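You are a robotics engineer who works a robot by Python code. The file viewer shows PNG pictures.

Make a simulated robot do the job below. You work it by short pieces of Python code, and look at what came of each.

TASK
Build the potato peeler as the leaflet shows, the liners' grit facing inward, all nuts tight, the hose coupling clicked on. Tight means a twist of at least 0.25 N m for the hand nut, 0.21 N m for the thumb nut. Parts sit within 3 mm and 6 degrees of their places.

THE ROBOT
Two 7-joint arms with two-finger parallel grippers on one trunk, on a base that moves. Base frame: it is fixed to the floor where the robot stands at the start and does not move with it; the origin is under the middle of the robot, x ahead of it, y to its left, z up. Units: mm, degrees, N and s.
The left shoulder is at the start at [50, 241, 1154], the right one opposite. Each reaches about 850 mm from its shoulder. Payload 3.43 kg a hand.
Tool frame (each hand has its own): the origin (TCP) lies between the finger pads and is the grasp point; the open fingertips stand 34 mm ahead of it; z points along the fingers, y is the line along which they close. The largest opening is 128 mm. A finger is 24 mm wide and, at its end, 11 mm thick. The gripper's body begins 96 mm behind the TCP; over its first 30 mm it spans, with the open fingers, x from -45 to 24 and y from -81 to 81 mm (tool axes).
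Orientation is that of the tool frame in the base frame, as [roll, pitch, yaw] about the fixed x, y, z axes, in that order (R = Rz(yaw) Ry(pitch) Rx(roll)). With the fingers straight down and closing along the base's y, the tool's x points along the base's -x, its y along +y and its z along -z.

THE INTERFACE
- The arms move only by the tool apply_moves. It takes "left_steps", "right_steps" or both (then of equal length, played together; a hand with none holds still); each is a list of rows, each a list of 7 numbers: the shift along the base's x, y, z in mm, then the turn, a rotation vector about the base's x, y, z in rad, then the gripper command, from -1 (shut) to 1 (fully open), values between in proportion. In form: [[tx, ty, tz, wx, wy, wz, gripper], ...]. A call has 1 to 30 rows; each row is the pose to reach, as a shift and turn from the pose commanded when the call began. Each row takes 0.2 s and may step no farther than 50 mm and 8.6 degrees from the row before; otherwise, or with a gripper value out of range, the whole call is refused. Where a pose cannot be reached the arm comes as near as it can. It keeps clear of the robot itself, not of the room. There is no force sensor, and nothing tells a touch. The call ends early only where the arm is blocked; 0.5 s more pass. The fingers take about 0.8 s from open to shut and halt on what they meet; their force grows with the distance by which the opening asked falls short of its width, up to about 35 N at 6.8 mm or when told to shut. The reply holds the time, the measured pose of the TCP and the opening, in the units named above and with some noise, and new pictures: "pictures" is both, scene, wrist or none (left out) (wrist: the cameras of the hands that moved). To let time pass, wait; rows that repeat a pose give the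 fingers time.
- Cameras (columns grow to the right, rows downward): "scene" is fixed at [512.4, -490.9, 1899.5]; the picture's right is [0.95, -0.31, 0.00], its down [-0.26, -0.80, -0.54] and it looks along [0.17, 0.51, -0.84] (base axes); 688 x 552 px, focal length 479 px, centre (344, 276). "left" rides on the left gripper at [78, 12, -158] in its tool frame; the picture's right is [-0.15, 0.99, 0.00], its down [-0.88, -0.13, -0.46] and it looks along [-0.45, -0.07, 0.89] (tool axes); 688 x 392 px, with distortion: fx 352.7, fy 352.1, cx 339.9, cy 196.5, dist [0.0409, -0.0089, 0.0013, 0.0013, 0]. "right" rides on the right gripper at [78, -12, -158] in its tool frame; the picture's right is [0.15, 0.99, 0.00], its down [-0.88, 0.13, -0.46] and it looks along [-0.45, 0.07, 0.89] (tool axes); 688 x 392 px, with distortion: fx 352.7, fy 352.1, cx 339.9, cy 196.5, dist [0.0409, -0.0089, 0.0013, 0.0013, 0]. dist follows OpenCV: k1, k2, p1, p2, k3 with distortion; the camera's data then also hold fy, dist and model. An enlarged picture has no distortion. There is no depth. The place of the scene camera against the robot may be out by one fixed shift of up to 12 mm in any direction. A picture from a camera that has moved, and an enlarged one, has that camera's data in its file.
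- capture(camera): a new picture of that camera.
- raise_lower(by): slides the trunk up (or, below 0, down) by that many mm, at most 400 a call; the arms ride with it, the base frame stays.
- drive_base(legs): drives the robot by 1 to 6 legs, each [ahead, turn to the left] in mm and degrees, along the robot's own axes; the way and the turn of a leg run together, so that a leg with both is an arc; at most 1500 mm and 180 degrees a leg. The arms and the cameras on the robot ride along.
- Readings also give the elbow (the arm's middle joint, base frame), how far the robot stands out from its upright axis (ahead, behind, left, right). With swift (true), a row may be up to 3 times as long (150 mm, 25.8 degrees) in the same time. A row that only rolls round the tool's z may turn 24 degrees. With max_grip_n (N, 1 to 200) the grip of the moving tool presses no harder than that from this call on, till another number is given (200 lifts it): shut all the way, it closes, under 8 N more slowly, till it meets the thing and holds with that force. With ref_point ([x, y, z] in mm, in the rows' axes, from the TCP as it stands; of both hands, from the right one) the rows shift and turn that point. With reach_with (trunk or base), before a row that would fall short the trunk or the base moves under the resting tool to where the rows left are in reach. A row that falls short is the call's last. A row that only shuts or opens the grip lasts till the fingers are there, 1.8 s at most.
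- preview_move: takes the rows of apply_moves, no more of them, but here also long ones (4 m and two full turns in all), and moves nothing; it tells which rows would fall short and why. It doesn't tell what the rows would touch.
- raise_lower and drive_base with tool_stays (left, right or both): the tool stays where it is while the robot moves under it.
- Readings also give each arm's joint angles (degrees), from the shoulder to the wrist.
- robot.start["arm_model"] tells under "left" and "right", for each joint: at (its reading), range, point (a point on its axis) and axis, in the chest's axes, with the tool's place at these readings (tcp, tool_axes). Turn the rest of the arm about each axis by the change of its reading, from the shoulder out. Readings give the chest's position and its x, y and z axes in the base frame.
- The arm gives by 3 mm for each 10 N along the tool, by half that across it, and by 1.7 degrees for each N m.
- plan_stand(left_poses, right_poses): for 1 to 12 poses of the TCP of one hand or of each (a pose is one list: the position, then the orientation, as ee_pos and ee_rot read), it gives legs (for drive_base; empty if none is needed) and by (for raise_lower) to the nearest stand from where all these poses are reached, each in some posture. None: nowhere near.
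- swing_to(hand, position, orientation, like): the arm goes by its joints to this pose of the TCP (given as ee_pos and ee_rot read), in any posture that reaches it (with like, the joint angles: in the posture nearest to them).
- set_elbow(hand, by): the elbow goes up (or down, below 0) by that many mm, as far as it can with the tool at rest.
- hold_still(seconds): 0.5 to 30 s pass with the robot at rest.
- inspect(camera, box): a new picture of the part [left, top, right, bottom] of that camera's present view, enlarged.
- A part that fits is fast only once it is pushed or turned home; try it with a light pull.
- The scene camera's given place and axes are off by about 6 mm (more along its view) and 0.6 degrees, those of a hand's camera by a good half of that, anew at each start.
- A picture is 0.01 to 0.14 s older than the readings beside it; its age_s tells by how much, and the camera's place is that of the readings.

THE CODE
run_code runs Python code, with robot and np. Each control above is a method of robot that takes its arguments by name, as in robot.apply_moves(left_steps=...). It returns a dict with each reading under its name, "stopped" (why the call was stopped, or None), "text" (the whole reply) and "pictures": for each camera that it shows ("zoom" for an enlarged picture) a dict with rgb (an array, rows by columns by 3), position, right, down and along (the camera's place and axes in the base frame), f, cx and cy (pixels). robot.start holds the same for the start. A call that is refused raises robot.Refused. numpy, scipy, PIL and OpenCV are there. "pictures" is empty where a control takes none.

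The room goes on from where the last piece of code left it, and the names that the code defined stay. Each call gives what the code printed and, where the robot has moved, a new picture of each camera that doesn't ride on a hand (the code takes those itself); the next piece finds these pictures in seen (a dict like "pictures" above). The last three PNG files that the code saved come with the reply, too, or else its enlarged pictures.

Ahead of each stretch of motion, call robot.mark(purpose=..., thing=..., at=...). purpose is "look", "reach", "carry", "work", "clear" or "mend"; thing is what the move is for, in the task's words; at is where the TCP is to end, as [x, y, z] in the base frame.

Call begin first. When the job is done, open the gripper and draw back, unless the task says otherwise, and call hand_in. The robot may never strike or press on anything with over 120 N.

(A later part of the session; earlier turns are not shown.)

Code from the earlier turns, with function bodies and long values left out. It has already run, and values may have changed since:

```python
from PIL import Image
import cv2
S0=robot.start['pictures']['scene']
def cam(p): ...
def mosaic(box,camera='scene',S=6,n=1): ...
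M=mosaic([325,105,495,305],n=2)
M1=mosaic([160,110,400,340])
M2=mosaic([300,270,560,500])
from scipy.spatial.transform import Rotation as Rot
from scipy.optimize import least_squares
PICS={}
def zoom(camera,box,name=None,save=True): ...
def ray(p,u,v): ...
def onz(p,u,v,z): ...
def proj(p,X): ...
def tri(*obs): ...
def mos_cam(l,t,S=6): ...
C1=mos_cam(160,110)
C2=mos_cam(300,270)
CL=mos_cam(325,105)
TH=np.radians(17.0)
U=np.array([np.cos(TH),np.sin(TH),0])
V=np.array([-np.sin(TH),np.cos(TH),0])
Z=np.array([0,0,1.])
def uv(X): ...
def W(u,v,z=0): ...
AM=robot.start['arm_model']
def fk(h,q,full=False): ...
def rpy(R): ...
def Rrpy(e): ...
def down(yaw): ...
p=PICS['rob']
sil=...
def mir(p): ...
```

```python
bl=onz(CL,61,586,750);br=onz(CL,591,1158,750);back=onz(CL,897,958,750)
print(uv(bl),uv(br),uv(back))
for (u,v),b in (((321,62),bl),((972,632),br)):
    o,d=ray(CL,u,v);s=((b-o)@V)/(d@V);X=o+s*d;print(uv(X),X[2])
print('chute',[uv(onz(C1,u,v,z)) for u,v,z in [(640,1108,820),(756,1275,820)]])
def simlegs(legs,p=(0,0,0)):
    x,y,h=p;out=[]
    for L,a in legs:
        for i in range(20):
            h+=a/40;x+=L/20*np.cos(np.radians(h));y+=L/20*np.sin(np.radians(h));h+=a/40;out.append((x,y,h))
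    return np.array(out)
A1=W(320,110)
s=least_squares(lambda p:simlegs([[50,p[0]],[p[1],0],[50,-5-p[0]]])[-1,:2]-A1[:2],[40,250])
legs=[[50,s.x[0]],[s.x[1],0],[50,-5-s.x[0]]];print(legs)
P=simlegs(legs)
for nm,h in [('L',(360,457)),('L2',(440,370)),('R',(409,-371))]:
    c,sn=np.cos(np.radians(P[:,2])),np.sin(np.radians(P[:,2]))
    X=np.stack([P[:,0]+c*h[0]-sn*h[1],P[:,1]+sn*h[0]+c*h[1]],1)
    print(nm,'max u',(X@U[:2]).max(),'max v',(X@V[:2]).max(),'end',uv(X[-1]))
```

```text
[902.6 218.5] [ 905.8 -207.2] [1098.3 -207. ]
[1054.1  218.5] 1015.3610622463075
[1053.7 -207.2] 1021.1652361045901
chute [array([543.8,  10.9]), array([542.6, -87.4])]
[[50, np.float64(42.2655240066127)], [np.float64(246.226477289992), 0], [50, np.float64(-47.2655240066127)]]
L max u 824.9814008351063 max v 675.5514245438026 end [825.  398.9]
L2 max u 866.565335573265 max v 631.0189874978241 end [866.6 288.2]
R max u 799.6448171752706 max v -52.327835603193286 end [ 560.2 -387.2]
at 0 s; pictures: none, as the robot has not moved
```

```python
from scipy.spatial.transform import Slerp
from scipy.interpolate import PchipInterpolator
LAST={'r':robot.start}
CMD={h:[np.array(robot.start[h+'_ee_pos'],float),Rrpy(robot.start[h+'_ee_rot']),1.0] for h in ('left','right')}
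LOG=[]
def gw(w): return float(np.clip(w/64-1,-1,1))
def yaw_of(R): return (np.degrees(np.arctan2(-R[1,0],-R[0,0])))
def show(r,hs=('left','right')):
    for h in hs:
        P=np.array(r[h+'_ee_pos']);R=Rrpy(r[h+'_ee_rot'])
        e=np.degrees(Rot.from_matrix(R@CMD[h][1].T).as_rotvec())
        print(h,'pos',P,'err',P-CMD[h][0],'yaw %.1f'%yaw_of(R),'rerr',np.array2string(e,precision=2),'w',r[h+'_width'],'q',np.array(r[h+'_joint angles']),'chestz',r['chest position'][2],'t',r['t'])
    if r.get('stopped'): print('STOPPED',r['stopped'])
def path_rows(h,wps,vmax=45,wmax=7.5,ease=True,blend=True):
    """wps: list of (P,yaw_or_R,width). smooth path; yaw is unwrapped by caller via small steps"""
    P0,R0,g0=CMD[h]
    Ps=[P0];Rs=[R0];gs=[g0]
    for P,R,w in wps:
        Ps.append(Ps[-1] if P is None else np.array(P,float))
        Rs.append(Rs[-1] if R is None else (down(R) if np.isscalar(R) else R))
        gs.append(gs[-1] if w is None else gw(w))
    d=[max(np.linalg.norm(Ps[i+1]-Ps[i])/vmax,np.degrees(Rot.from_matrix(Rs[i+1]@Rs[i].T).magnitude())/wmax,1e-3) for i in range(len(Ps)-1)]
    s=np.concatenate([[0],np.cumsum(d)])
    fP=PchipInterpolator(s,np.array(Ps)) if blend and len(Ps)>2 else (lambda t:np.stack([np.interp(t,s,np.array(Ps)[:,k]) for k in range(3)],-1))
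    fR=Slerp(s,Rot.from_matrix(np.array(Rs)))
    ss=np.linspace(0,s[-1],600);PP=fP(ss);RR=fR(ss)
    ds=np.maximum(np.linalg.norm(np.diff(PP,axis=0),axis=1)/vmax,np.degrees((RR[1:]*RR[:-1].inv()).magnitude())/wmax)+1e-9
    c=np.concatenate([[0],np.cumsum(ds)]);T=c[-1]
    if ease and T>1.2:
        n=int(np.ceil(T+1.2));wt=np.ones(n);wt[0]=.5;wt[-1]=.3
        if wt.sum()<T: n+=1;wt=np.ones(n);wt[0]=.5;wt[-1]=.3
    else:
        n=max(1,int(np.ceil(T)));wt=np.ones(n)
    ts=np.interp(np.cumsum(wt)/wt.sum()*T,c,ss);ts[-1]=s[-1]
    return [(np.array(fP(t)),fR(min(t,s[-1])).as_matrix(),float(np.interp(t,s,gs))) for t in ts]
def torows(h,seq):
    P0,R0,_=CMD[h]
    return [[*map(float,P-P0),*map(float,Rot.from_matrix(R@R0.T).as_rotvec()),g] for P,R,g in seq]
def play(seqs,quiet=False,**kw):
    n=max(len(s) for s in seqs.values())
    seqs={h:s+[s[-1]]*(n-len(s)) for h,s in seqs.items()}
    i=0
    while i<n:
        j=min(n,i+30)
        rv=[np.degrees(Rot.from_matrix(s[k][1]@CMD[h][1].T).magnitude()) for h,s in seqs.items() for k in range(i,j)]
        r=robot.apply_moves(**{h+'_steps':torows(h,s[i:j]) for h,s in seqs.items()},**kw)
        for h,s in seqs.items(): CMD[h]=list(s[j-1])
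        LAST['r']=r;LOG.append((r['t'],{h:list(CMD[h]) for h in CMD},{k:v for k,v in r.items() if k!='pictures'}))
        if r.get('stopped'):
            print(r['text']);break
        i=j
    if not quiet: show(r,tuple(seqs))
    return r
def go(h,*wps,vmax=45,wmax=7.5,ease=True,blend=True,quiet=False,**kw):
    return play({h:path_rows(h,wps,vmax,wmax,ease,blend)},quiet=quiet,**kw)
def prev(h,*wps):
    seq=path_rows(h,wps)
    if len(seq)>30: seq=seq[::-1][::int(np.ceil(len(seq)/30))][::-1]
    r=robot.preview_move(**{h+'_steps':torows(h,seq)});print(r['text']);return r
def mark(p,t,at): robot.mark(purpose=p,thing=t,at=[float(a) for a in at])
mark('reach','black seal ring',[440,370,1107])
r=go('left',([440,370,1107.5],None,None))
print(r['text'])
```

```text
left pos [ 441.2  366.8 1107.9] err [ 1.2 -3.2  0.4] yaw -0.0 rerr [ 0.1  0.1 -0. ] w 127.6 q [-24.1 133.5  29.   91.8 128.9 -87.   20.9] chestz 1154.4 t 1.3
t: 1.3
left_ee_pos: [441.2, 366.8, 1107.9]
left_ee_rot: [179.9, -0.1, 180.0]
left_width: 127.6
left_joint angles: [-24.1, 133.5, 29.0, 91.8, 128.9, -87.0, 20.9]
left_elbow: [158.0, 457.4, 1346.6]
right_ee_pos: [409.5, -371.4, 1121.6]
right_ee_rot: [-180.0, 0.0, 180.0]
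right_width: 128.2
right_joint angles: [118.4, 65.1, -88.5, 97.5, -73.4, 115.2, -143.7]
right_elbow: [180.8, -515.9, 1222.7]
left joints allow a turn about the tool's z of: [200.0, -160.0]
trunk travel left (down, up): [-325.0, 76.0]
robot x, y, heading: [-0.5, -3.7, -0.2]
stands out: [487.0, 280.0, 532.0, 575.0]
chest position: [0.2, 0.1, 1154.4]
chest axes: [[1.0, 0.0, 0.0], [0.0, 1.0, 0.0], [0.0, 0.0, 1.0]]
at 1 s; pictures: scene
```

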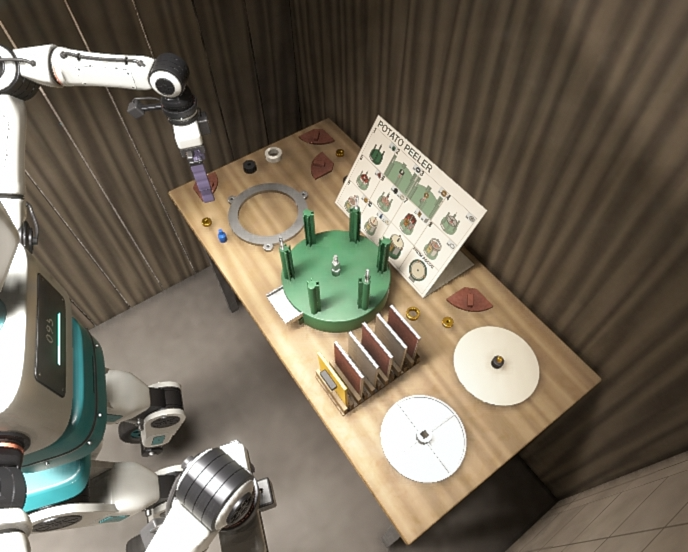

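```python
def cap(c,name=None,save=True):
    r=robot.capture(camera=c);p=r['pictures'][c]
    if name:
        PICS[name]=p
        if save: Image.fromarray(p['rgb']).save(name+'.png')
    return p
r=robot.capture(camera='left');print(r.keys())
p=cap('left','L1f');print(cam(p))
def hmosaic(c,name,box=(0,0,688,392),S=3,save=True):
    """undistorted enlarged mosaic of a hand camera"""
    l,t,r_,b=box;f0=352.7;cx0,cy0=339.9,196.5
    w=int(688/S*0.98);h=int(392/S*0.98)
    Wd=int((r_-l)*S);H=int((b-t)*S);acc=np.zeros((H,Wd,3));cnt=np.zeros((H,Wd,1))
    xs=np.linspace(l,max(l,r_-w),int(np.ceil(max(0,r_-l-w)/(w*.88)))+1)
    ys=np.linspace(t,max(t,b-h),int(np.ceil(max(0,b-t-h)/(h*.88)))+1)
    uu,vv=np.meshgrid(np.arange(Wd),np.arange(H));ps=[]
    C=dict(f=f0*S,cx=(cx0-l)*S,cy=(cy0-t)*S)
    for x in xs:
        for y in ys:
            p=robot.inspect(camera=c,box=[int(x),int(y),min(688,int(x)+w),min(392,int(y)+h)])['pictures']['zoom'];ps.append(p)
            s=p['f']/C['f']
            mx=((uu-C['cx'])*s+p['cx']-.5).astype(np.float32);my=((vv-C['cy'])*s+p['cy']-.5).astype(np.float32)
            im=cv2.remap(p['rgb'],mx,my,cv2.INTER_CUBIC)
            hh,ww=p['rgb'].shape[:2]
            m=np.clip(np.minimum(np.minimum(mx,ww-1-mx),np.minimum(my,hh-1-my)),0,15)[...,None]
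            acc+=im*m;cnt+=m
    for k in ['position','right','down','along']: C[k]=np.mean([p[k] for p in ps],0)
    C['rgb']=(acc/np.maximum(cnt,1e-3)).clip(0,255).astype(np.uint8);C['hand']=c;C['cmd']=[np.array(CMD[c][0]),np.array(CMD[c][1])]
    PICS[name]=C
    if save: Image.fromarray(C['rgb']).save(name+'.png')
    return C
C=hmosaic('left','L1',(130,0,600,310),3);print(cam(C))
C=hmosaic('right','R2',(250,150,688,392),3)
```

```text
dict_keys(['stopped', 'text', 'taken', 'pictures'])
{'position': array([ 365. ,  378.6, 1266.9]), 'right': array([0.1, 1. , 0. ]), 'down': array([ 0.9, -0.1,  0.5]), 'along': array([ 0.4, -0.1, -0.9]), 'f': 352.7, 'cx': 339.9, 'cy': 196.5, 'fy': 352.1, 'dist': array([ 0., -0.,  0.,  0.,  0.]), 'model': 'radial', 'age_s': 0.029}
{'f': 1058.1, 'cx': 629.6999999999999, 'cy': 589.5, 'position': array([ 365. ,  378.6, 1266.9]), 'right': array([0.1, 1. , 0. ]), 'down': array([ 0.9, -0.1,  0.5]), 'along': array([ 0.4, -0.1, -0.9]), 'hand': 'left', 'cmd': [array([ 440. ,  370. , 1107.5]), array([[-1.,  0.,  0.],
       [ 0.,  1.,  0.],
       [ 0.,  0., -1.]])]}
at 1 s; pictures: L1f.png, L1.png, R2.png
```

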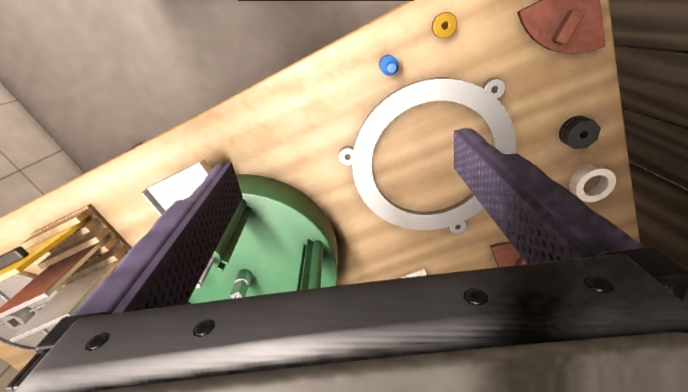

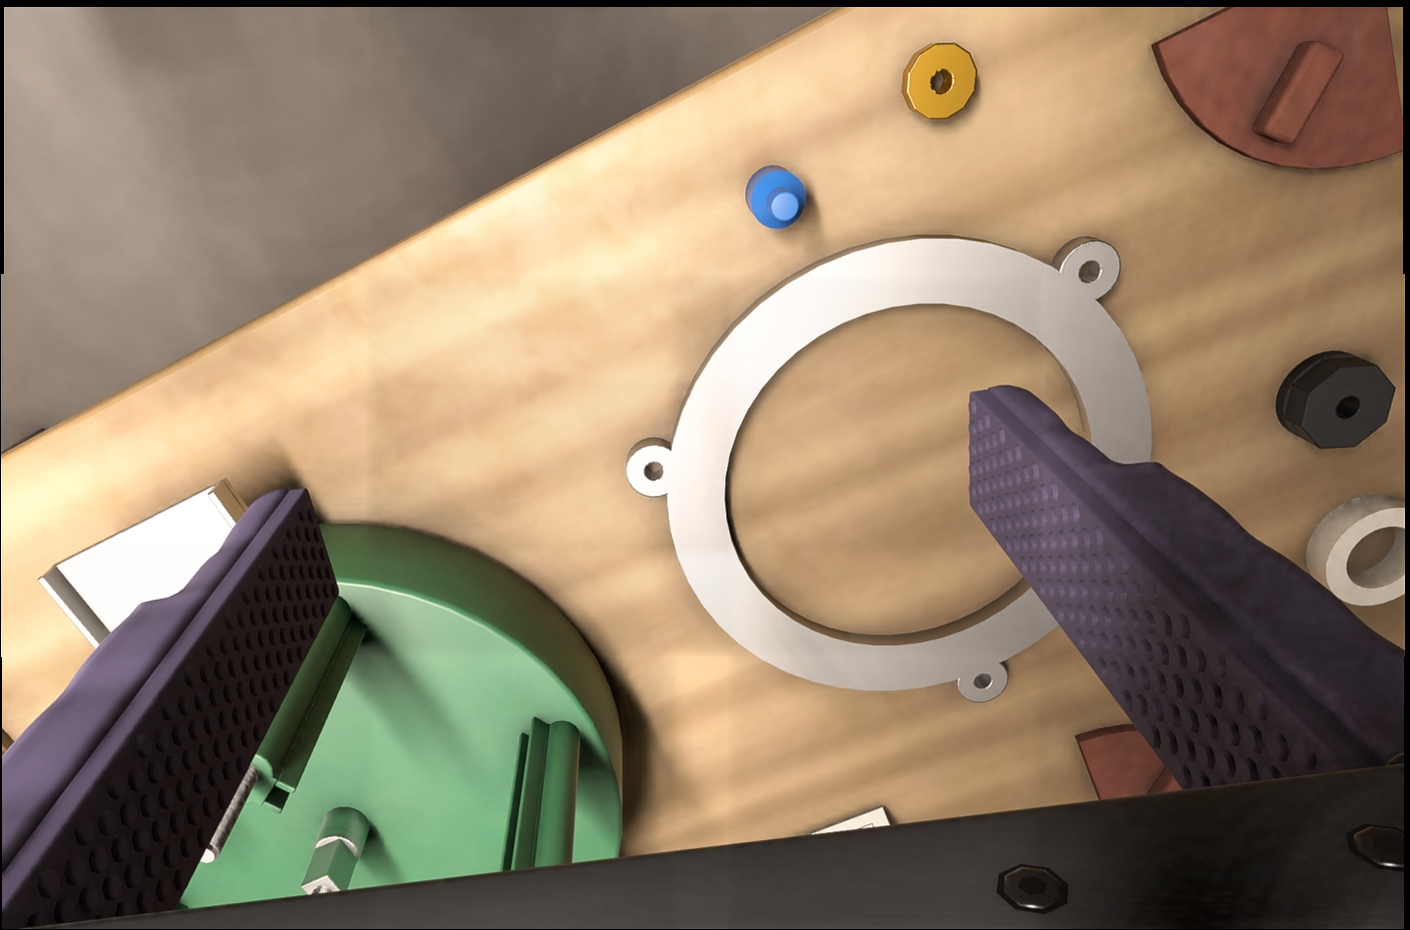

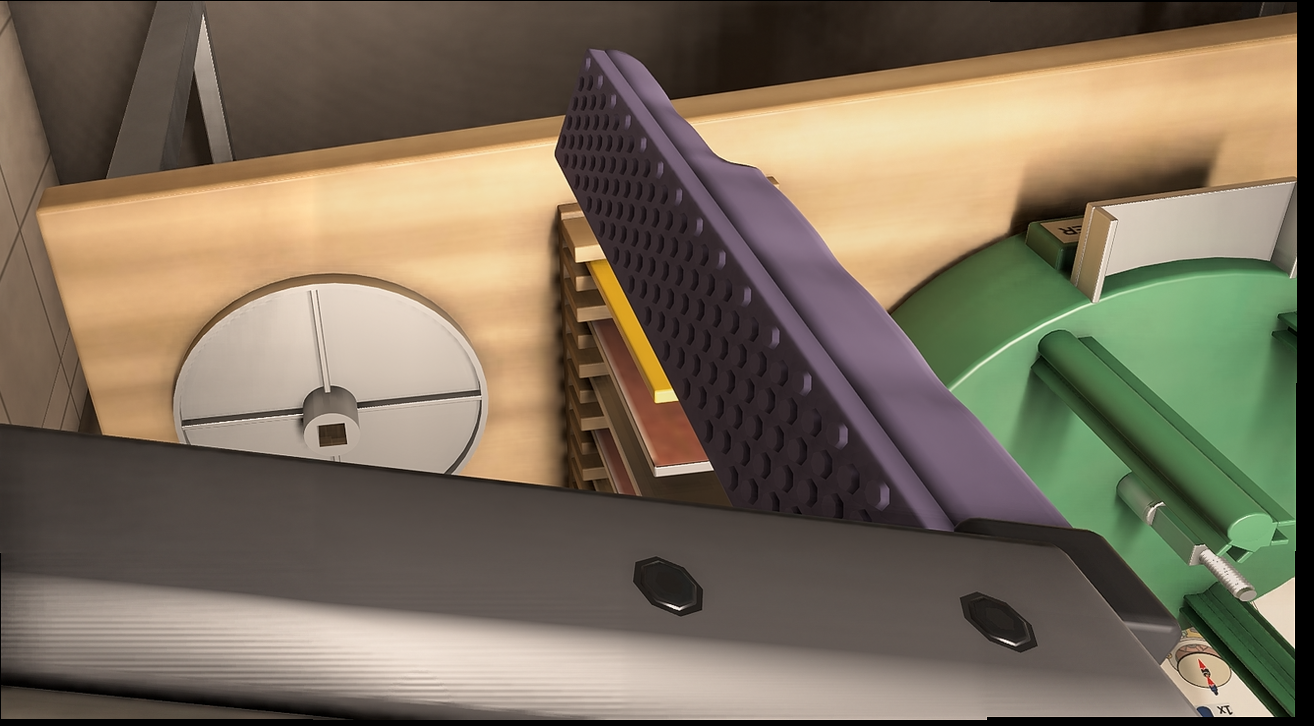

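```python
print(fk('left',LAST['r']['left_joint angles'])[0]+LAST['r']['chest position'])
def resync(r,hs=('left','right')):
    for h in hs:
        CMD[h][0]=np.array(r[h+'_ee_pos'],float);CMD[h][1]=Rrpy(r[h+'_ee_rot'])
    LAST['r']=r
mark('reach','black seal ring',[745,530,1107])
r=robot.drive_base(legs=[[float(a),float(b)] for a,b in legs])
print(r['text']);resync(r)
C=hmosaic('left','L2',(100,0,600,310),3)
C=hmosaic('right','R3',(130,0,688,320),3)
```

```text
[ 441.4  367.1 1108.3]
t: 7.3
left_ee_pos: [744.8, 520.4, 1108.7]
left_ee_rot: [179.9, -0.1, 174.6]
left_width: 127.6
left_joint angles: [-23.9, 133.3, 29.0, 91.8, 128.8, -87.0, 20.8]
left_elbow: [471.0, 639.6, 1348.0]
right_ee_pos: [642.4, -211.1, 1121.8]
right_ee_rot: [180.0, 0.0, 174.4]
right_width: 128.2
right_joint angles: [118.3, 65.0, -88.3, 97.4, -73.5, 115.2, -143.7]
right_elbow: [400.2, -332.5, 1225.4]
trunk travel left (down, up): [-325.0, 76.0]
robot x, y, heading: [267.6, 195.2, -5.4]
stands out: [486.0, 280.0, 533.0, 575.0]
chest position: [270.0, 195.8, 1153.6]
chest axes: [[0.9955, -0.0948, 0.0001], [0.0948, 0.9955, -0.0003], [-0.0001, 0.0003, 1.0]]
at 7 s; pictures: scene, L2.png, R3.png
```

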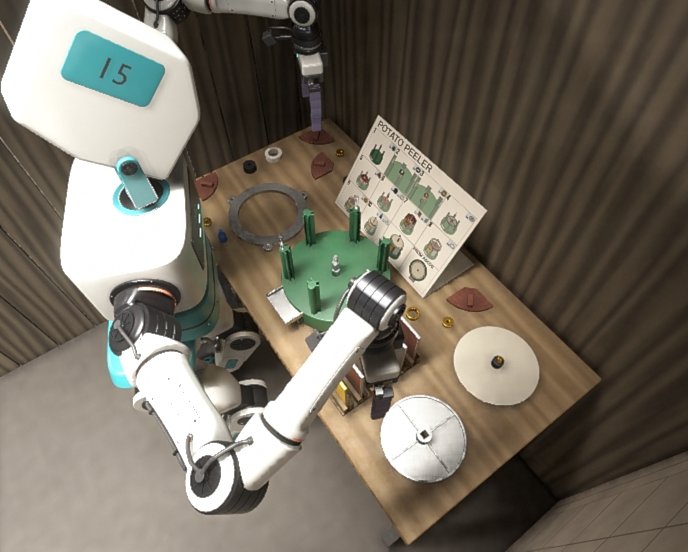

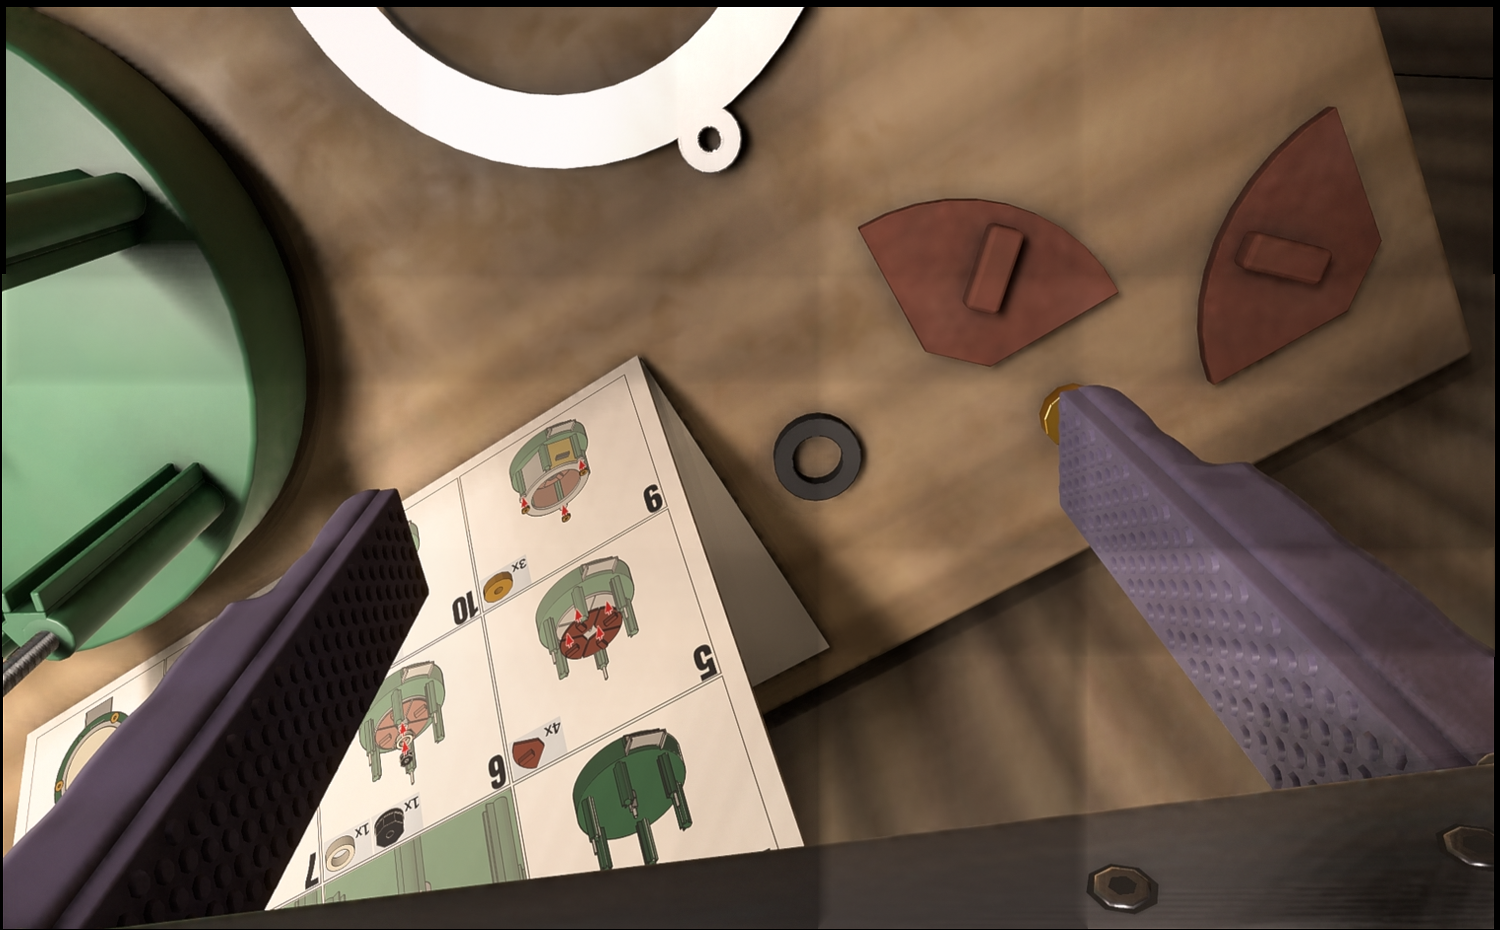

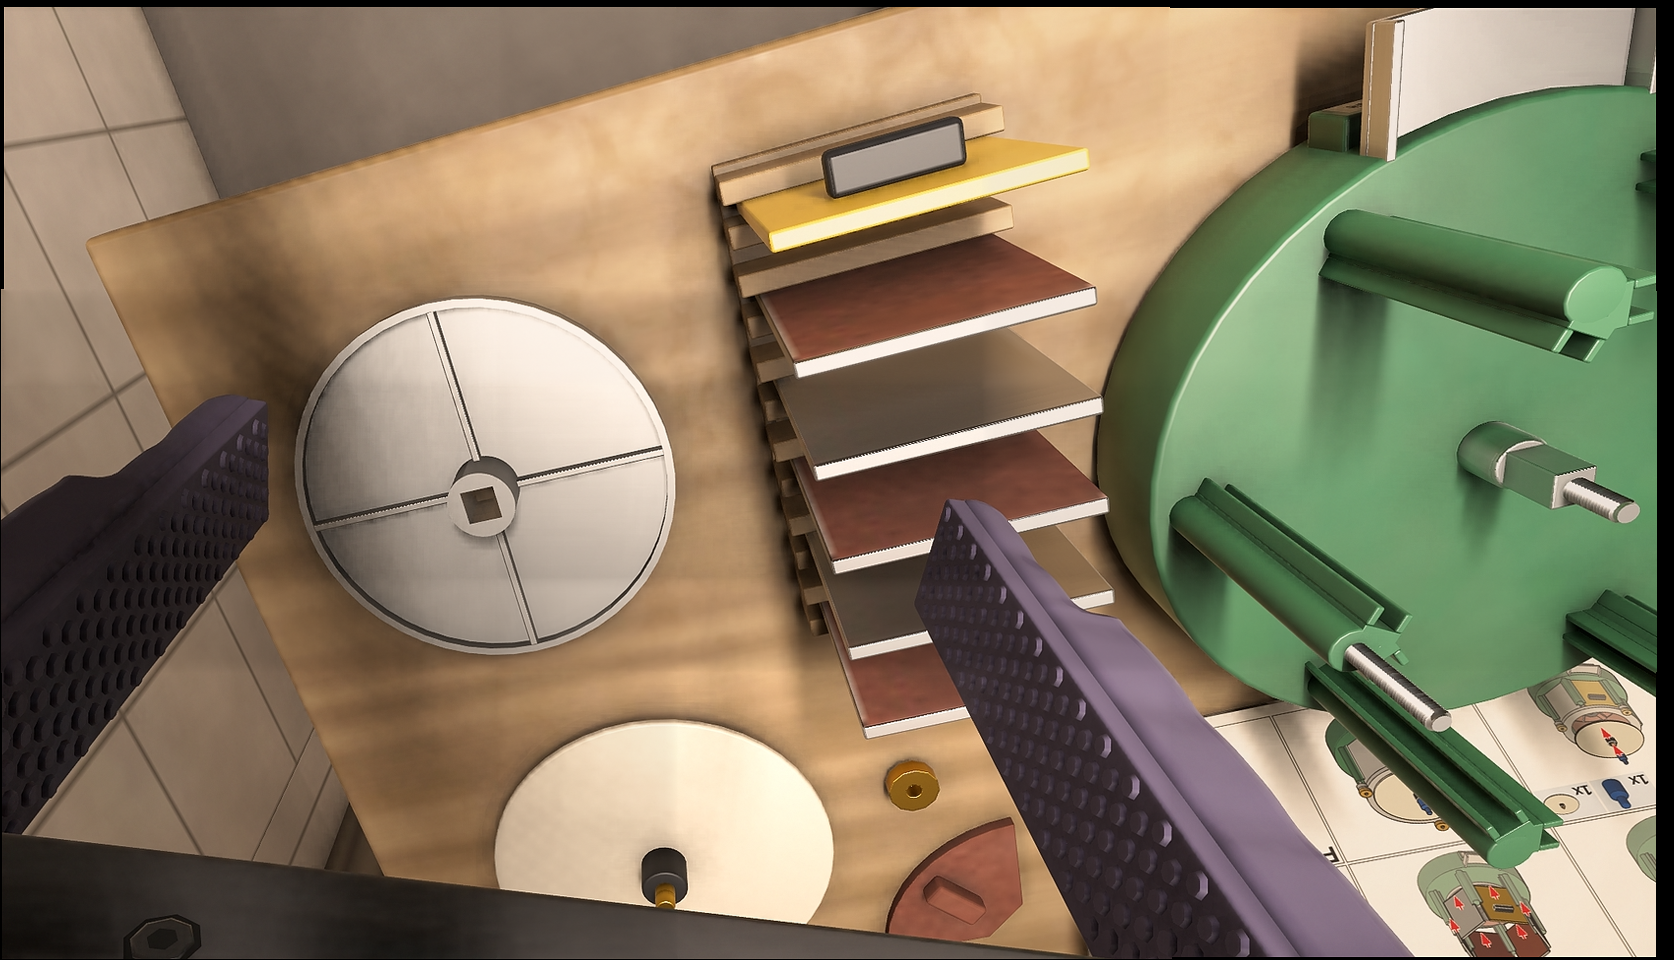

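```python
def camM(p): # columns right, down, along
    M=np.array([p['right'],p['down'],p['along']]).T;u,_,vt=np.linalg.svd(M);return u@vt
def mount(p,P,R): return R.T@(p['position']-P),R.T@camM(p)
rs=[(robot.start,'L0','left'),(LOG[0][2],'L1','left'),(r,'L2','left'),(robot.start,'R0','right'),(LOG[0][2],'R2','right'),(r,'R3','right')]
np.set_printoptions(precision=4)
for rr,n,h in rs:
    t,Mx=mount(PICS[n],np.array(rr[h+'_ee_pos']),Rrpy(rr[h+'_ee_rot']));print(n,t,Mx.T.ravel())
np.set_printoptions(precision=1)
def toolcam(p,h):
    sg=1 if h=='left' else -1
    q=dict(cam(p));q['position']=np.array([78,12*sg,-158.]);
    al=np.array([-0.4509,-0.0667*sg,0.8901]);ri=np.array([-0.1466*sg,0.9892,0]);dn=np.cross(al,ri)
    q['right'],q['down'],q['along']=ri,dn,al;return q
for n,h in [('L2','left'),('R3','right')]:
    print(n,proj(toolcam(PICS[n],h),[[12,64,34],[-12,64,34],[12,-64,34],[-12,-64,34]]))
def crop(p,pts,half=40,S=5,name='crop.png',cols=4,grid=True):
    """tiles around points with pixel ticks"""
    tiles=[]
    for it in pts:
        pp,u,v=(p,*it) if len(it)==2 else it
        im=pp['rgb'] if isinstance(pp,dict) else pp
        u=int(round(u));v=int(round(v))
        A=np.array([[S,0,S*(half-u)],[0,S,S*(half-v)]],float)
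        t=cv2.warpAffine(im,A,(2*half*S,2*half*S),flags=cv2.INTER_CUBIC)
        t=np.ascontiguousarray(t)
        st=10
        for k in range(-half,half+1):
            if (u+k)%st==0:
                x=(k+half)*S;cv2.line(t,(x,0),(x,8),(0,255,255),1);cv2.putText(t,str(u+k),(x-14,20),0,.35,(0,255,255),1)
            if (v+k)%st==0:
                y=(k+half)*S;cv2.line(t,(0,y),(8,y),(0,255,255),1);cv2.putText(t,str(v+k),(10,y+4),0,.35,(0,255,255),1)
        c=half*S;cv2.drawMarker(t,(c,c),(255,0,255),cv2.MARKER_CROSS,12,1)
        t[:,-1]=255;t[-1]=255
        tiles.append(t)
    while len(tiles)%cols and len(tiles)>cols: tiles.append(np.zeros_like(tiles[0]))
    im=np.vstack([np.hstack(tiles[i:i+cols]) for i in range(0,len(tiles),cols)])
    Image.fromarray(im).save(name)
L2=PICS['L2'];R3=PICS['R3'];L1=PICS['L1'];R2=PICS['R2']
def bright(p,g=0.6): return (255*(p['rgb']/255.)**g).astype(np.uint8)
crop(None,[(bright(L2),1061,392),(bright(L2),1060,505),(bright(L2),397,490),(bright(L2),428,594),(bright(R3),949,500),(bright(R3),916,604),(bright(R3),266,403),(bright(R3),268,517)])
```

```text
L0 [  75.7   11.1 -158.4] [-0.1457  0.9893  0.001  -0.8806 -0.1293 -0.4558 -0.4508 -0.0673  0.8901]
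L1 [  76.4774   12.0773 -158.8459] [-0.1458  0.9893  0.0002 -0.8809 -0.1297 -0.4551 -0.4502 -0.0665  0.8904]
L2 [  79.2764   12.4953 -157.9403] [-0.1472  0.9891  0.0018 -0.88   -0.1301 -0.4568 -0.4516 -0.0688  0.8896]
R0 [  77.7   -9.5 -158.6] [ 0.1474  0.9891  0.0015 -0.8803  0.1319 -0.4557 -0.4509  0.0658  0.8901]
R2 [  77.8   -9.4 -158.6] [ 0.1477  0.989   0.002  -0.8801  0.1323 -0.4559 -0.4512  0.0655  0.89  ]
R3 [  77.3194  -12.8062 -159.    ] [ 0.1488  0.9889 -0.001  -0.8799  0.132  -0.4565 -0.4513  0.0688  0.8897]
L2 [[1047.5  395.3]
 [1048.4  512.9]
 [ 382.7  489.3]
 [ 416.7  597.5]]
R3 [[966.7 489.3]
 [932.7 597.5]
 [301.9 395.3]
 [301.  512.9]]
at 7 s; pictures: crop.png
```

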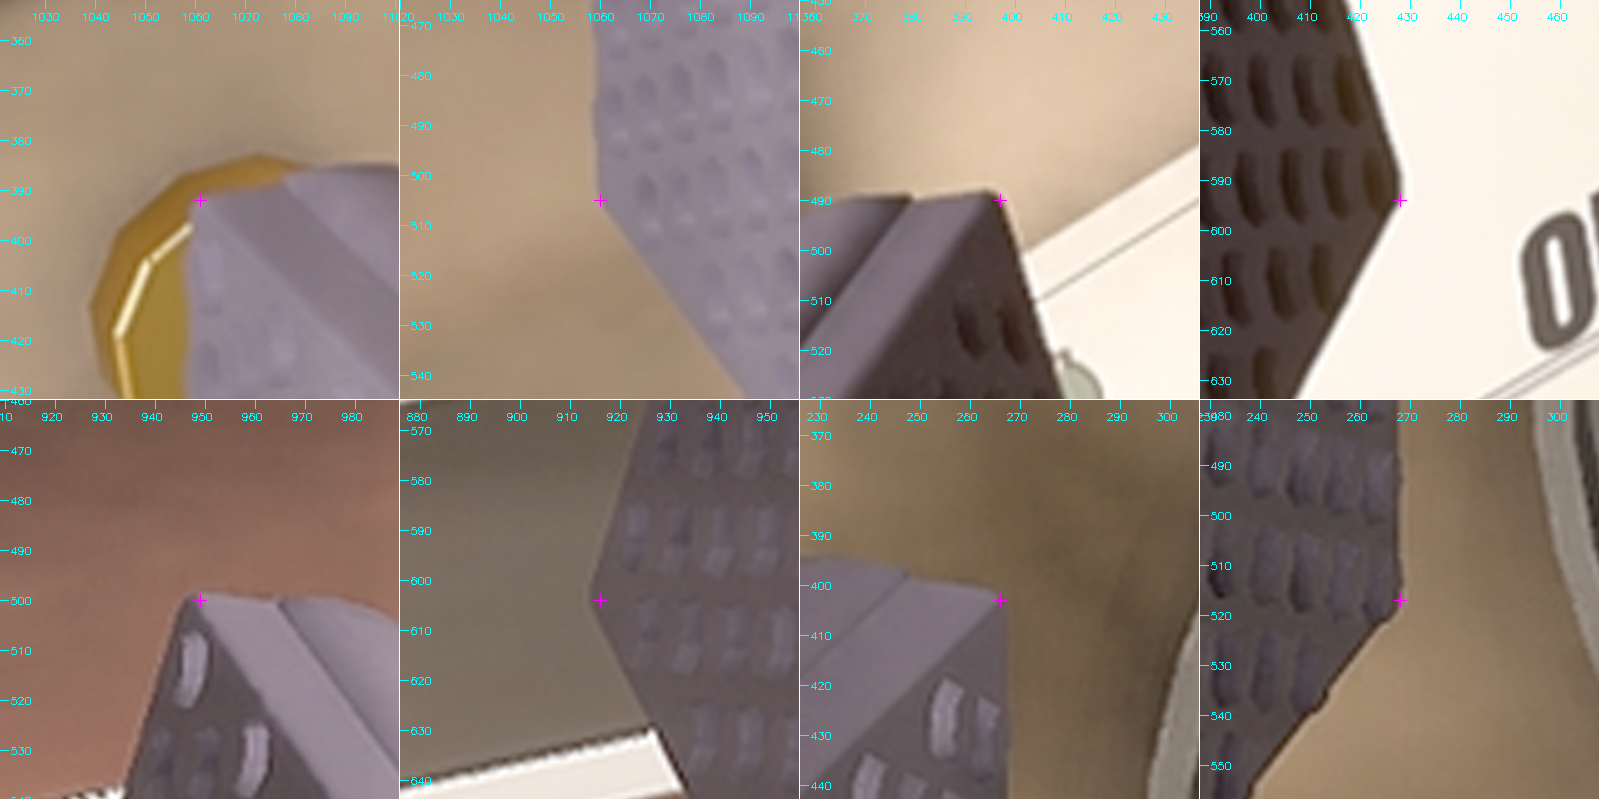

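```python
C1['rgb']=M1;C2['rgb']=M2;CL['rgb']=M;PICS.update(C1=C1,C2=C2,CL=CL)
OBS=[]
def ob(pt,**kw):
    for n,uvv in kw.items(): OBS.append((pt,n,float(uvv[0]),float(uvv[1])))
ob('lugA',C1=(649,816),L0=(150.5,247),L1=(653,470))
ob('lugB',C1=(431,534),L0=(381,146.5),L1=(1090,271))
ob('lugC',C1=(861,505),L0=(340,354),L1=(982,681),L2=(709,139))
ob('nut1',C1=(278,666),L0=(292,53),L1=(941,82))
ob('blue',C1=(362,723),L0=(206,122),L1=(785,206))
ob('handnut',C1=(535,326),L1=(1348,406))
ob('leafBL',C1=(1051,556),L1=(884,808),L2=(638,356))
ob('segC1',C1=(932,414),L1=(1076,736),L2=(859,228))
ob('segC2',C1=(975,251),L2=(1117,291))
ob('segC3',C1=(1042,319),L2=(991,366))
ob('segB1',C1=(832,160),L2=(1337,109))
ob('segB2',C1=(1047,183),L2=(1215,383))
ob('studFL',C1=(723,764),L1=(207,856))
ob('hub',C2=(748,986),R2=(332,434),R3=(480,505))
ob('shaft',C1=(1053,878),R2=(1246,594),R3=(1627,513))
ob('postFR',C1=(908,1052),R2=(1250,530),R3=(1592,294))
ob('studR',C1=(1246,963),R3=(1440,721))
ob('postBR',C1=(1359,786),R3=(1514,845))
ob('nut3',C2=(887,309),R3=(914,790))
ob('lin1',C2=(371,647),R2=(654,467),R3=(795,364))
ob('lin5',C2=(711,410),R3=(864,728))
crop(None,[(PICS[n],u,v) for pt,n,u,v in OBS if n not in ('L0',)][:24],half=25,S=5,cols=6,name='c1.png')
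crop(None,[(PICS[n],u,v) for pt,n,u,v in OBS if n not in ('L0',)][24:],half=25,S=5,cols=6,name='c2.png')
print([(pt,n) for pt,n,u,v in OBS if n!='L0'])
```

```text
[('lugA', 'C1'), ('lugA', 'L1'), ('lugB', 'C1'), ('lugB', 'L1'), ('lugC', 'C1'), ('lugC', 'L1'), ('lugC', 'L2'), ('nut1', 'C1'), ('nut1', 'L1'), ('blue', 'C1'), ('blue', 'L1'), ('handnut', 'C1'), ('handnut', 'L1'), ('leafBL', 'C1'), ('leafBL', 'L1'), ('leafBL', 'L2'), ('segC1', 'C1'), ('segC1', 'L1'), ('segC1', 'L2'), ('segC2', 'C1'), ('segC2', 'L2'), ('segC3', 'C1'), ('segC3', 'L2'), ('segB1', 'C1'), ('segB1', 'L2'), ('segB2', 'C1'), ('segB2', 'L2'), ('studFL', 'C1'), ('studFL', 'L1'), ('hub', 'C2'), ('hub', 'R2'), ('hub', 'R3'), ('shaft', 'C1'), ('shaft', 'R2'), ('shaft', 'R3'), ('postFR', 'C1'), ('postFR', 'R2'), ('postFR', 'R3'), ('studR', 'C1'), ('studR', 'R3'), ('postBR', 'C1'), ('postBR', 'R3'), ('nut3', 'C2'), ('nut3', 'R3'), ('lin1', 'C2'), ('lin1', 'R2'), ('lin1', 'R3'), ('lin5', 'C2'), ('lin5', 'R3')]
at 7 s; pictures: c1.png, c2.png
```

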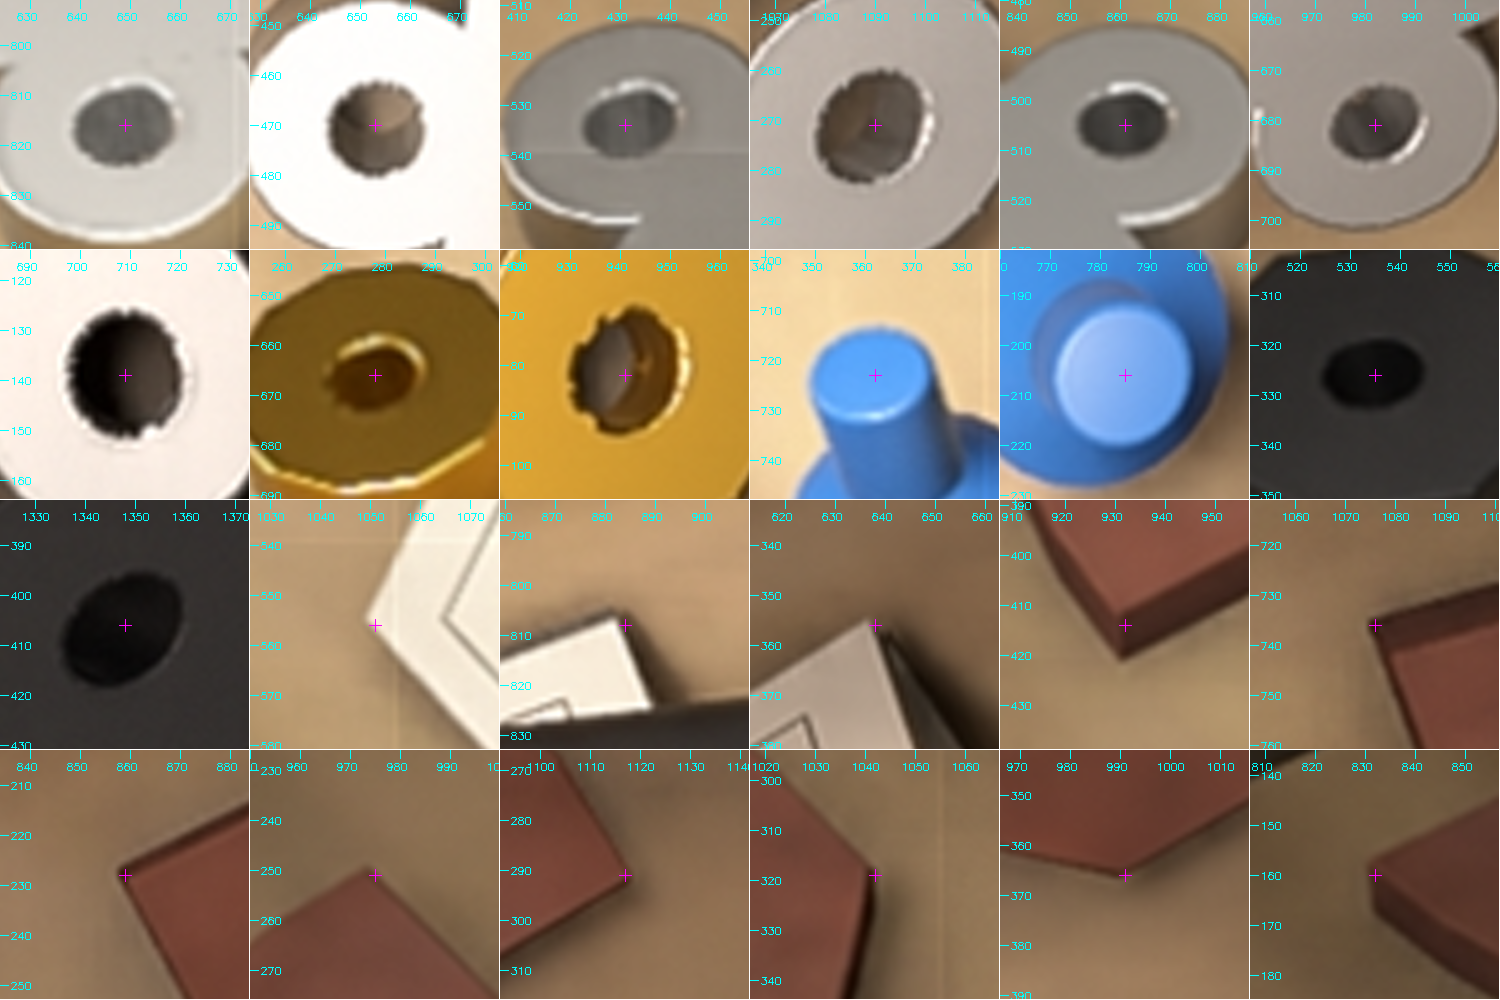

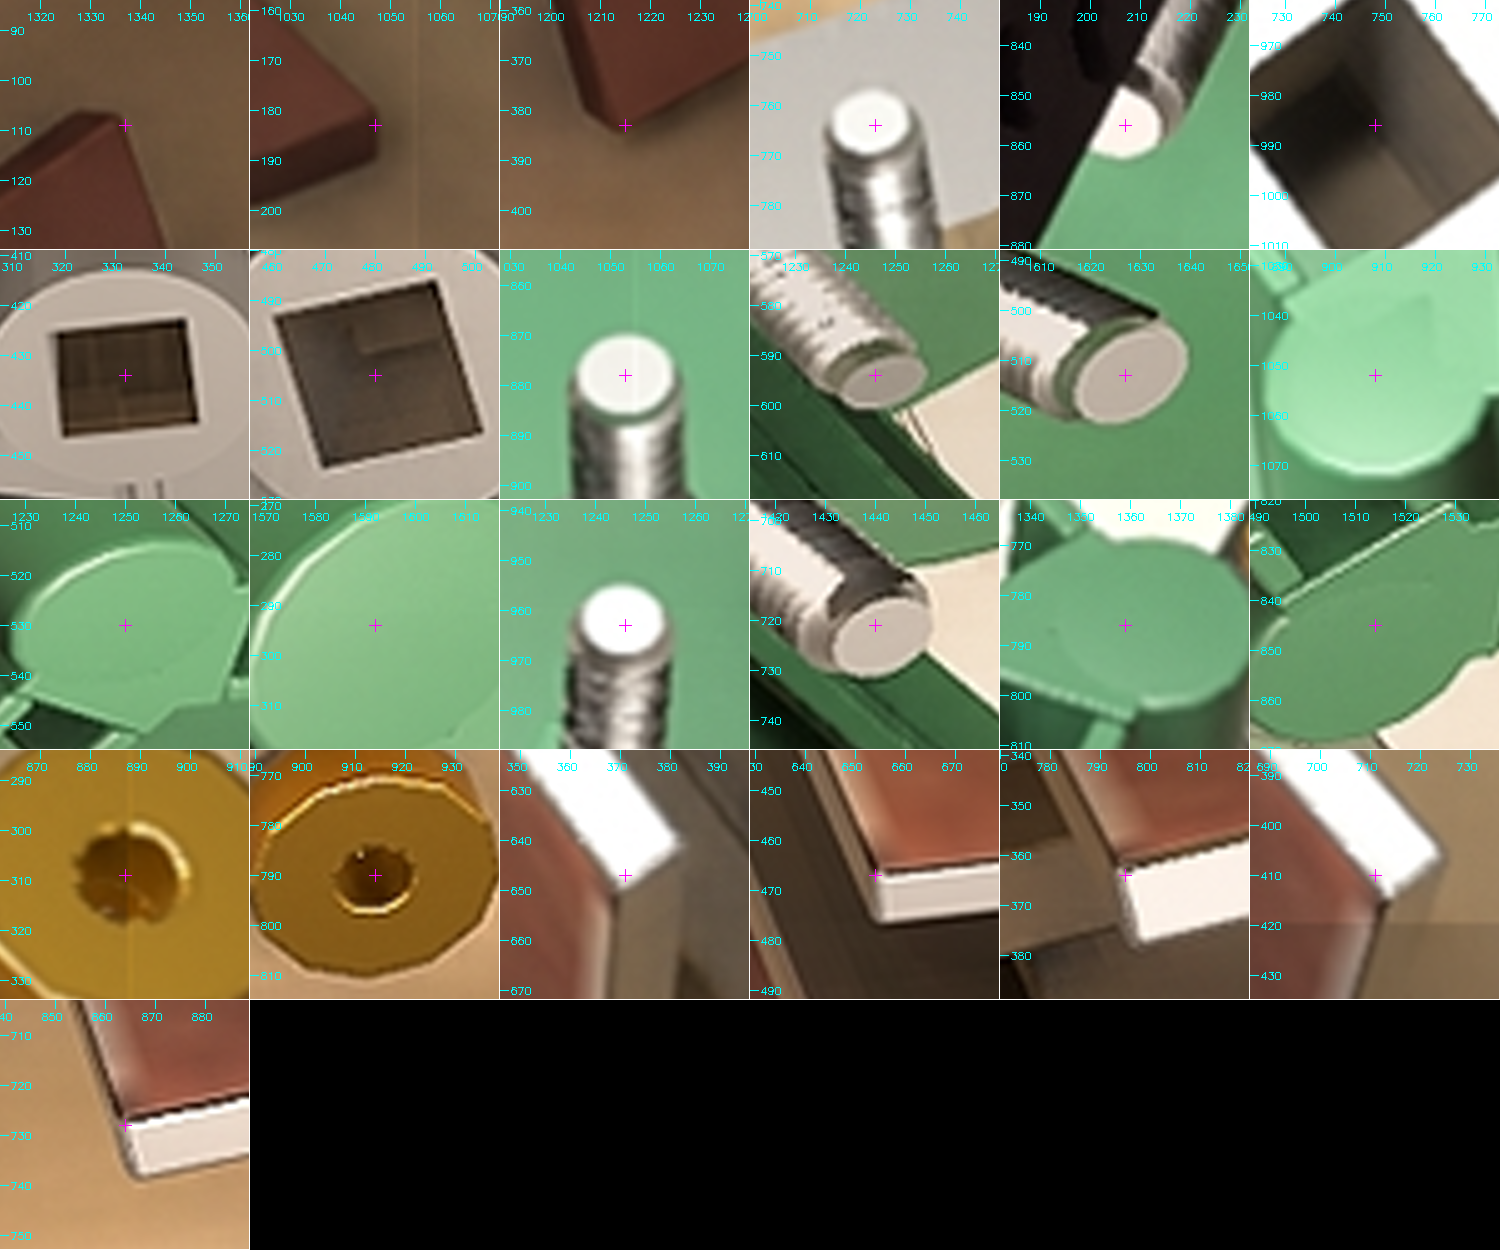

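```python
fix={('leafBL','C1'):(1049,554.5),('leafBL','L1'):(882.5,806),('leafBL','L2'):(637,354.5),('segC1','C1'):(930.5,412),('segC1','L1'):(1079,741),('segC1','L2'):(858.5,228.5),
('segC2','C1'):(974,249),('segC3','C1'):(1041,318),('segB1','C1'):(831,157),('segB1','L2'):(1335,107),('segB2','C1'):(1047.5,181.5),('segB2','L2'):(1214,384),('studFL','C1'):(722,763.3),('studFL','L1'):(206,855),
('shaft','R2'):(1247.5,595),('shaft','R3'):(1628,512.3),('studR','C1'):(1245.3,962),('studR','R3'):(1441,723.3),('lin1','C2'):(369.5,651),('lin1','R3'):(794,363),('lin5','C2'):(712.5,415.5),('lin5','R3'):(863,727),('postBR','C1'):(1363,785.5),('postBR','R3'):(1513,847),('postFR','R3'):(1595,294)}
OBS=[(pt,n,*fix.get((pt,n),(u,v))) for pt,n,u,v in OBS]
def nomM(h):
    sg=1 if h=='left' else -1
    al=np.array([-0.4511,-0.0673*sg,0.8899]);ri=np.array([-0.1473*sg,0.9891,0]);al/=np.linalg.norm(al);ri-=al*(al@ri);ri/=np.linalg.norm(ri)
    return np.array([78,12*sg,-158.]),np.array([ri,np.cross(al,ri),al]).T
ST={'C1':'scene','C2':'scene','CL':'scene','L0':'L0','L1':'L1','L2':'L2','R0':'R0','R1':'R0','R2':'R0','R3':'R3'}
STH={'L0':'left','L1':'left','L2':'left','R0':'right','R3':'right'}
READ={'L0':robot.start,'L1':LOG[0][2],'L2':r,'R0':robot.start,'R3':r}
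FING=[('left',L2,(1060,391.5),(1,1),63.8),('left',L2,(1059.5,505),(-1,1),63.8),('left',L2,(396.5,488.5),(1,-1),63.8),('left',L2,(428.5,593),(-1,-1),63.8),
      ('right',R3,(947,498),(1,1),64),('right',R3,(914,603),(-1,1),64),('right',R3,(267,402),(1,-1),64),('right',R3,(268.5,518),(-1,-1),64)]
def tool_from_cam(p,h):
    t,Mn=nomM(h);R=camM(p)@Mn.T;return p['position']-R@t,R
CAL={'left':np.zeros(6),'right':np.zeros(6),'scene':np.zeros(6),'a':11.3,'st':{}}
def mountc(h,c=None):
    c=CAL[h] if c is None else c
    t,Mn=nomM(h);return t+c[:3],Rot.from_rotvec(np.radians(c[3:])).as_matrix()@Mn
def setpose(p,pos,Mx):
    q=dict(p);q['position']=pos;q['right'],q['down'],q['along']=Mx.T;return q
def tcam(p,h,c=None): return setpose(p,*mountc(h,c))
def wcam(p,h,P,R,c=None):
    t,Mx=mountc(h,c);return setpose(p,P+R@t,R@Mx)
def scam(p,c=None):
    c=CAL['scene'] if c is None else c
    return setpose(p,np.array(S0['position'])+c[:3],Rot.from_rotvec(np.radians(c[3:])).as_matrix()@camM(S0))
def stpose(n,d=None):
    s=ST[n];h=STH[s];P,R=tool_from_cam(PICS[n],h)
    d=CAL['st'].get(s,np.zeros(6)) if d is None else d
    return P+d[:3],Rot.from_rotvec(np.radians(d[3:])).as_matrix()@R
def cc(n):
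    if ST[n]=='scene': return scam(PICS[n])
    return wcam(PICS[n],STH[ST[n]],*stpose(n))
PTS={}
EXTRA=[]
def ba(sp=1.0,sr=0.08,verbose=True):
    names=sorted({o[0] for o in OBS});sts=sorted({ST[o[1]] for o in OBS}-{'scene'})
    for k in names:
        if k not in PTS: PTS[k]=tri(*[(cc(n),u,v) for pt,n,u,v in OBS if pt==k])[0]
    x0=np.concatenate([CAL['left'],CAL['right'],CAL['scene'],[CAL['a']]]+[CAL['st'].get(s,np.zeros(6)) for s in sts]+[PTS[k] for k in names])
    byn={}
    for i,o in enumerate(OBS): byn.setdefault(o[1],[]).append(i)
    def res(x,ret=False):
        CAL['left'],CAL['right'],CAL['scene'],CAL['a']=x[:6].copy(),x[6:12].copy(),x[12:18].copy(),x[18]
        for i,s in enumerate(sts): CAL['st'][s]=x[19+6*i:25+6*i].copy()
        for i,k in enumerate(names): PTS[k]=x[19+6*len(sts)+3*i:][:3].copy()
        e=np.zeros((len(OBS),2))
        for n,ii in byn.items():
            e[ii]=proj(cc(n),[PTS[OBS[i][0]] for i in ii])-np.array([OBS[i][2:] for i in ii])
        f=np.array([proj(tcam(p,h),[sx*CAL['a'],sy*w,34])[0]-uvv for h,p,uvv,(sx,sy),w in FING])
        if ret: return e,f
        pr=[x[:6]/[2,2,2,.3,.3,.3],x[6:12]/[2,2,2,.3,.3,.3],x[12:18]/[8,8,8,.5,.5,.5]]+[CAL['st'][s]/[sp,sp,sp,sr,sr,sr] for s in sts]
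        return np.concatenate([e.ravel()/.8,f.ravel()/1.0]+pr+[np.atleast_1d(g()) for g in EXTRA])
    s=least_squares(res,x0,loss='soft_l1',f_scale=2.0)
    e,f=res(s.x,True)
    sd=np.sqrt(np.diag(np.linalg.inv(s.jac.T@s.jac)))
    if verbose:
        with np.printoptions(precision=2):
            for i,k in enumerate(['left','right','scene']): print(k,CAL[k],'sd',sd[6*i:6*i+6])
            print('a',CAL['a'],'rms',e.std(),'fing',f.ravel())
            for st in sts:
                n=[k for k in ST if ST[k]==st][0];h=STH[st];P,R=tool_from_cam(PICS[n],h);rr=READ[st]
                print(st,CAL['st'][st],'ee-cam',np.array(rr[h+'_ee_pos'])-P,'fk-cam',np.array(rr['chest axes']).T@fk(h,rr[h+'_joint angles'])[0]+rr['chest position']-P)
            print('big',[(OBS[i][:2],e[i]) for i in range(len(OBS)) if np.abs(e[i]).max()>2])
    return s
def zeq(*ks,s=.2): EXTRA.append(lambda:np.array([(PTS[k][2]-PTS[ks[0]][2])/s for k in ks[1:]]))
zeq('lugA','lugB','lugC');zeq('segC1','segC2','segC3','segB1','segB2');zeq('studFL','studR');zeq('postFR','postBR');zeq('nut1','nut3');zeq('lin1','lin5',s=.5)
s=ba()
for k,v in PTS.items(): print(k,v,uv(v))
```

```text
left [ 0.49 -2.47  0.26 -0.09 -0.29  0.16] sd [0.57 0.76 0.39 0.18 0.16 0.09]
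right [0.28 5.1  4.42 0.04 0.01 0.04] sd [0.46 0.52 0.34 0.13 0.13 0.07]
scene [ -0.92   2.53 -10.43   0.24  -0.1    0.45] sd [2.65 1.89 2.06 0.1  0.15 0.08]
a 11.558898917199272 rms 0.4114689792576903 fing [-0.52  0.32  0.44  0.26 -0.36 -0.27  0.39 -0.53 -0.32 -0.23  0.21  0.78  0.38  0.13 -0.18 -0.55]
L0 [ 0.18  0.46  0.13  0.02 -0.02  0.01] ee-cam [-2.25  0.9  -0.38] fk-cam [-1.06  0.44  0.71]
L1 [-0.47 -0.23  0.36 -0.01  0.01  0.03] ee-cam [-1.36 -0.22 -0.75] fk-cam [-1.13  0.06 -0.38]
L2 [ 0.79 -0.5   0.22 -0.01 -0.02 -0.02] ee-cam [ 1.17 -0.34 -0.  ] fk-cam [ 0.62 -0.68 -0.33]
R0 [-0.49 -0.42  0.   -0.02 -0.03  0.01] ee-cam [-0.27 -2.24 -0.57] fk-cam [-1.02 -0.9  -0.09]
R3 [ 0.03  0.68 -0.6  -0.01  0.02  0.01] ee-cam [-0.66  0.61 -1.04] fk-cam [-0.65  0.46 -0.94]
big []
blue [432.9 432.6 802.1] [540.4 287.1]
handnut [566.7 694.3 778.7] [744.9 498.2]
hub [ 771.4 -274.2  786.9] [ 657.6 -487.8]
leafBL [787.3 467.2 763.5] [889.5 216.7]
lin1 [ 660.4 -147.7  907.1] [ 588.4 -334.3]
lin5 [812.6 -99.7 907.2] [ 747.9 -332.9]
lugA [552.7 361.2 769.8] [634.2 183.8]
lugB [486.2 572.4 769.8] [632.3 405.2]
lugC [702.6 524.3 769.8] [825.2 296. ]
nut1 [397.2 505.1 773.8] [527.6 366.9]
nut3 [945.3 -22.9 773.8] [ 897.3 -298.3]
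postBR [825.8 149.6 952.8] [833.4 -98.4]
postFR [615.6  82.5 952.8] [ 612.9 -101.1]
segB1 [756.3 790.2 765.1] [954.3 534.5]
segB2 [868.7 734.8 765.1] [1045.6  448.7]
segC1 [755.8 581.  765.1] [892.7 334.7]
segC2 [812.7 692.9 765.2] [979.8 425. ]
segC3 [833.4 631.  765.1] [981.5 359.8]
shaft [702.2 177.2 903.6] [723.3 -35.8]
studFL [577.1 204.5 997.9] [611.7  26.8]
studR [740.8  55.  997.9] [ 724.6 -164. ]
at 7 s; pictures: none, as the robot has not moved
```

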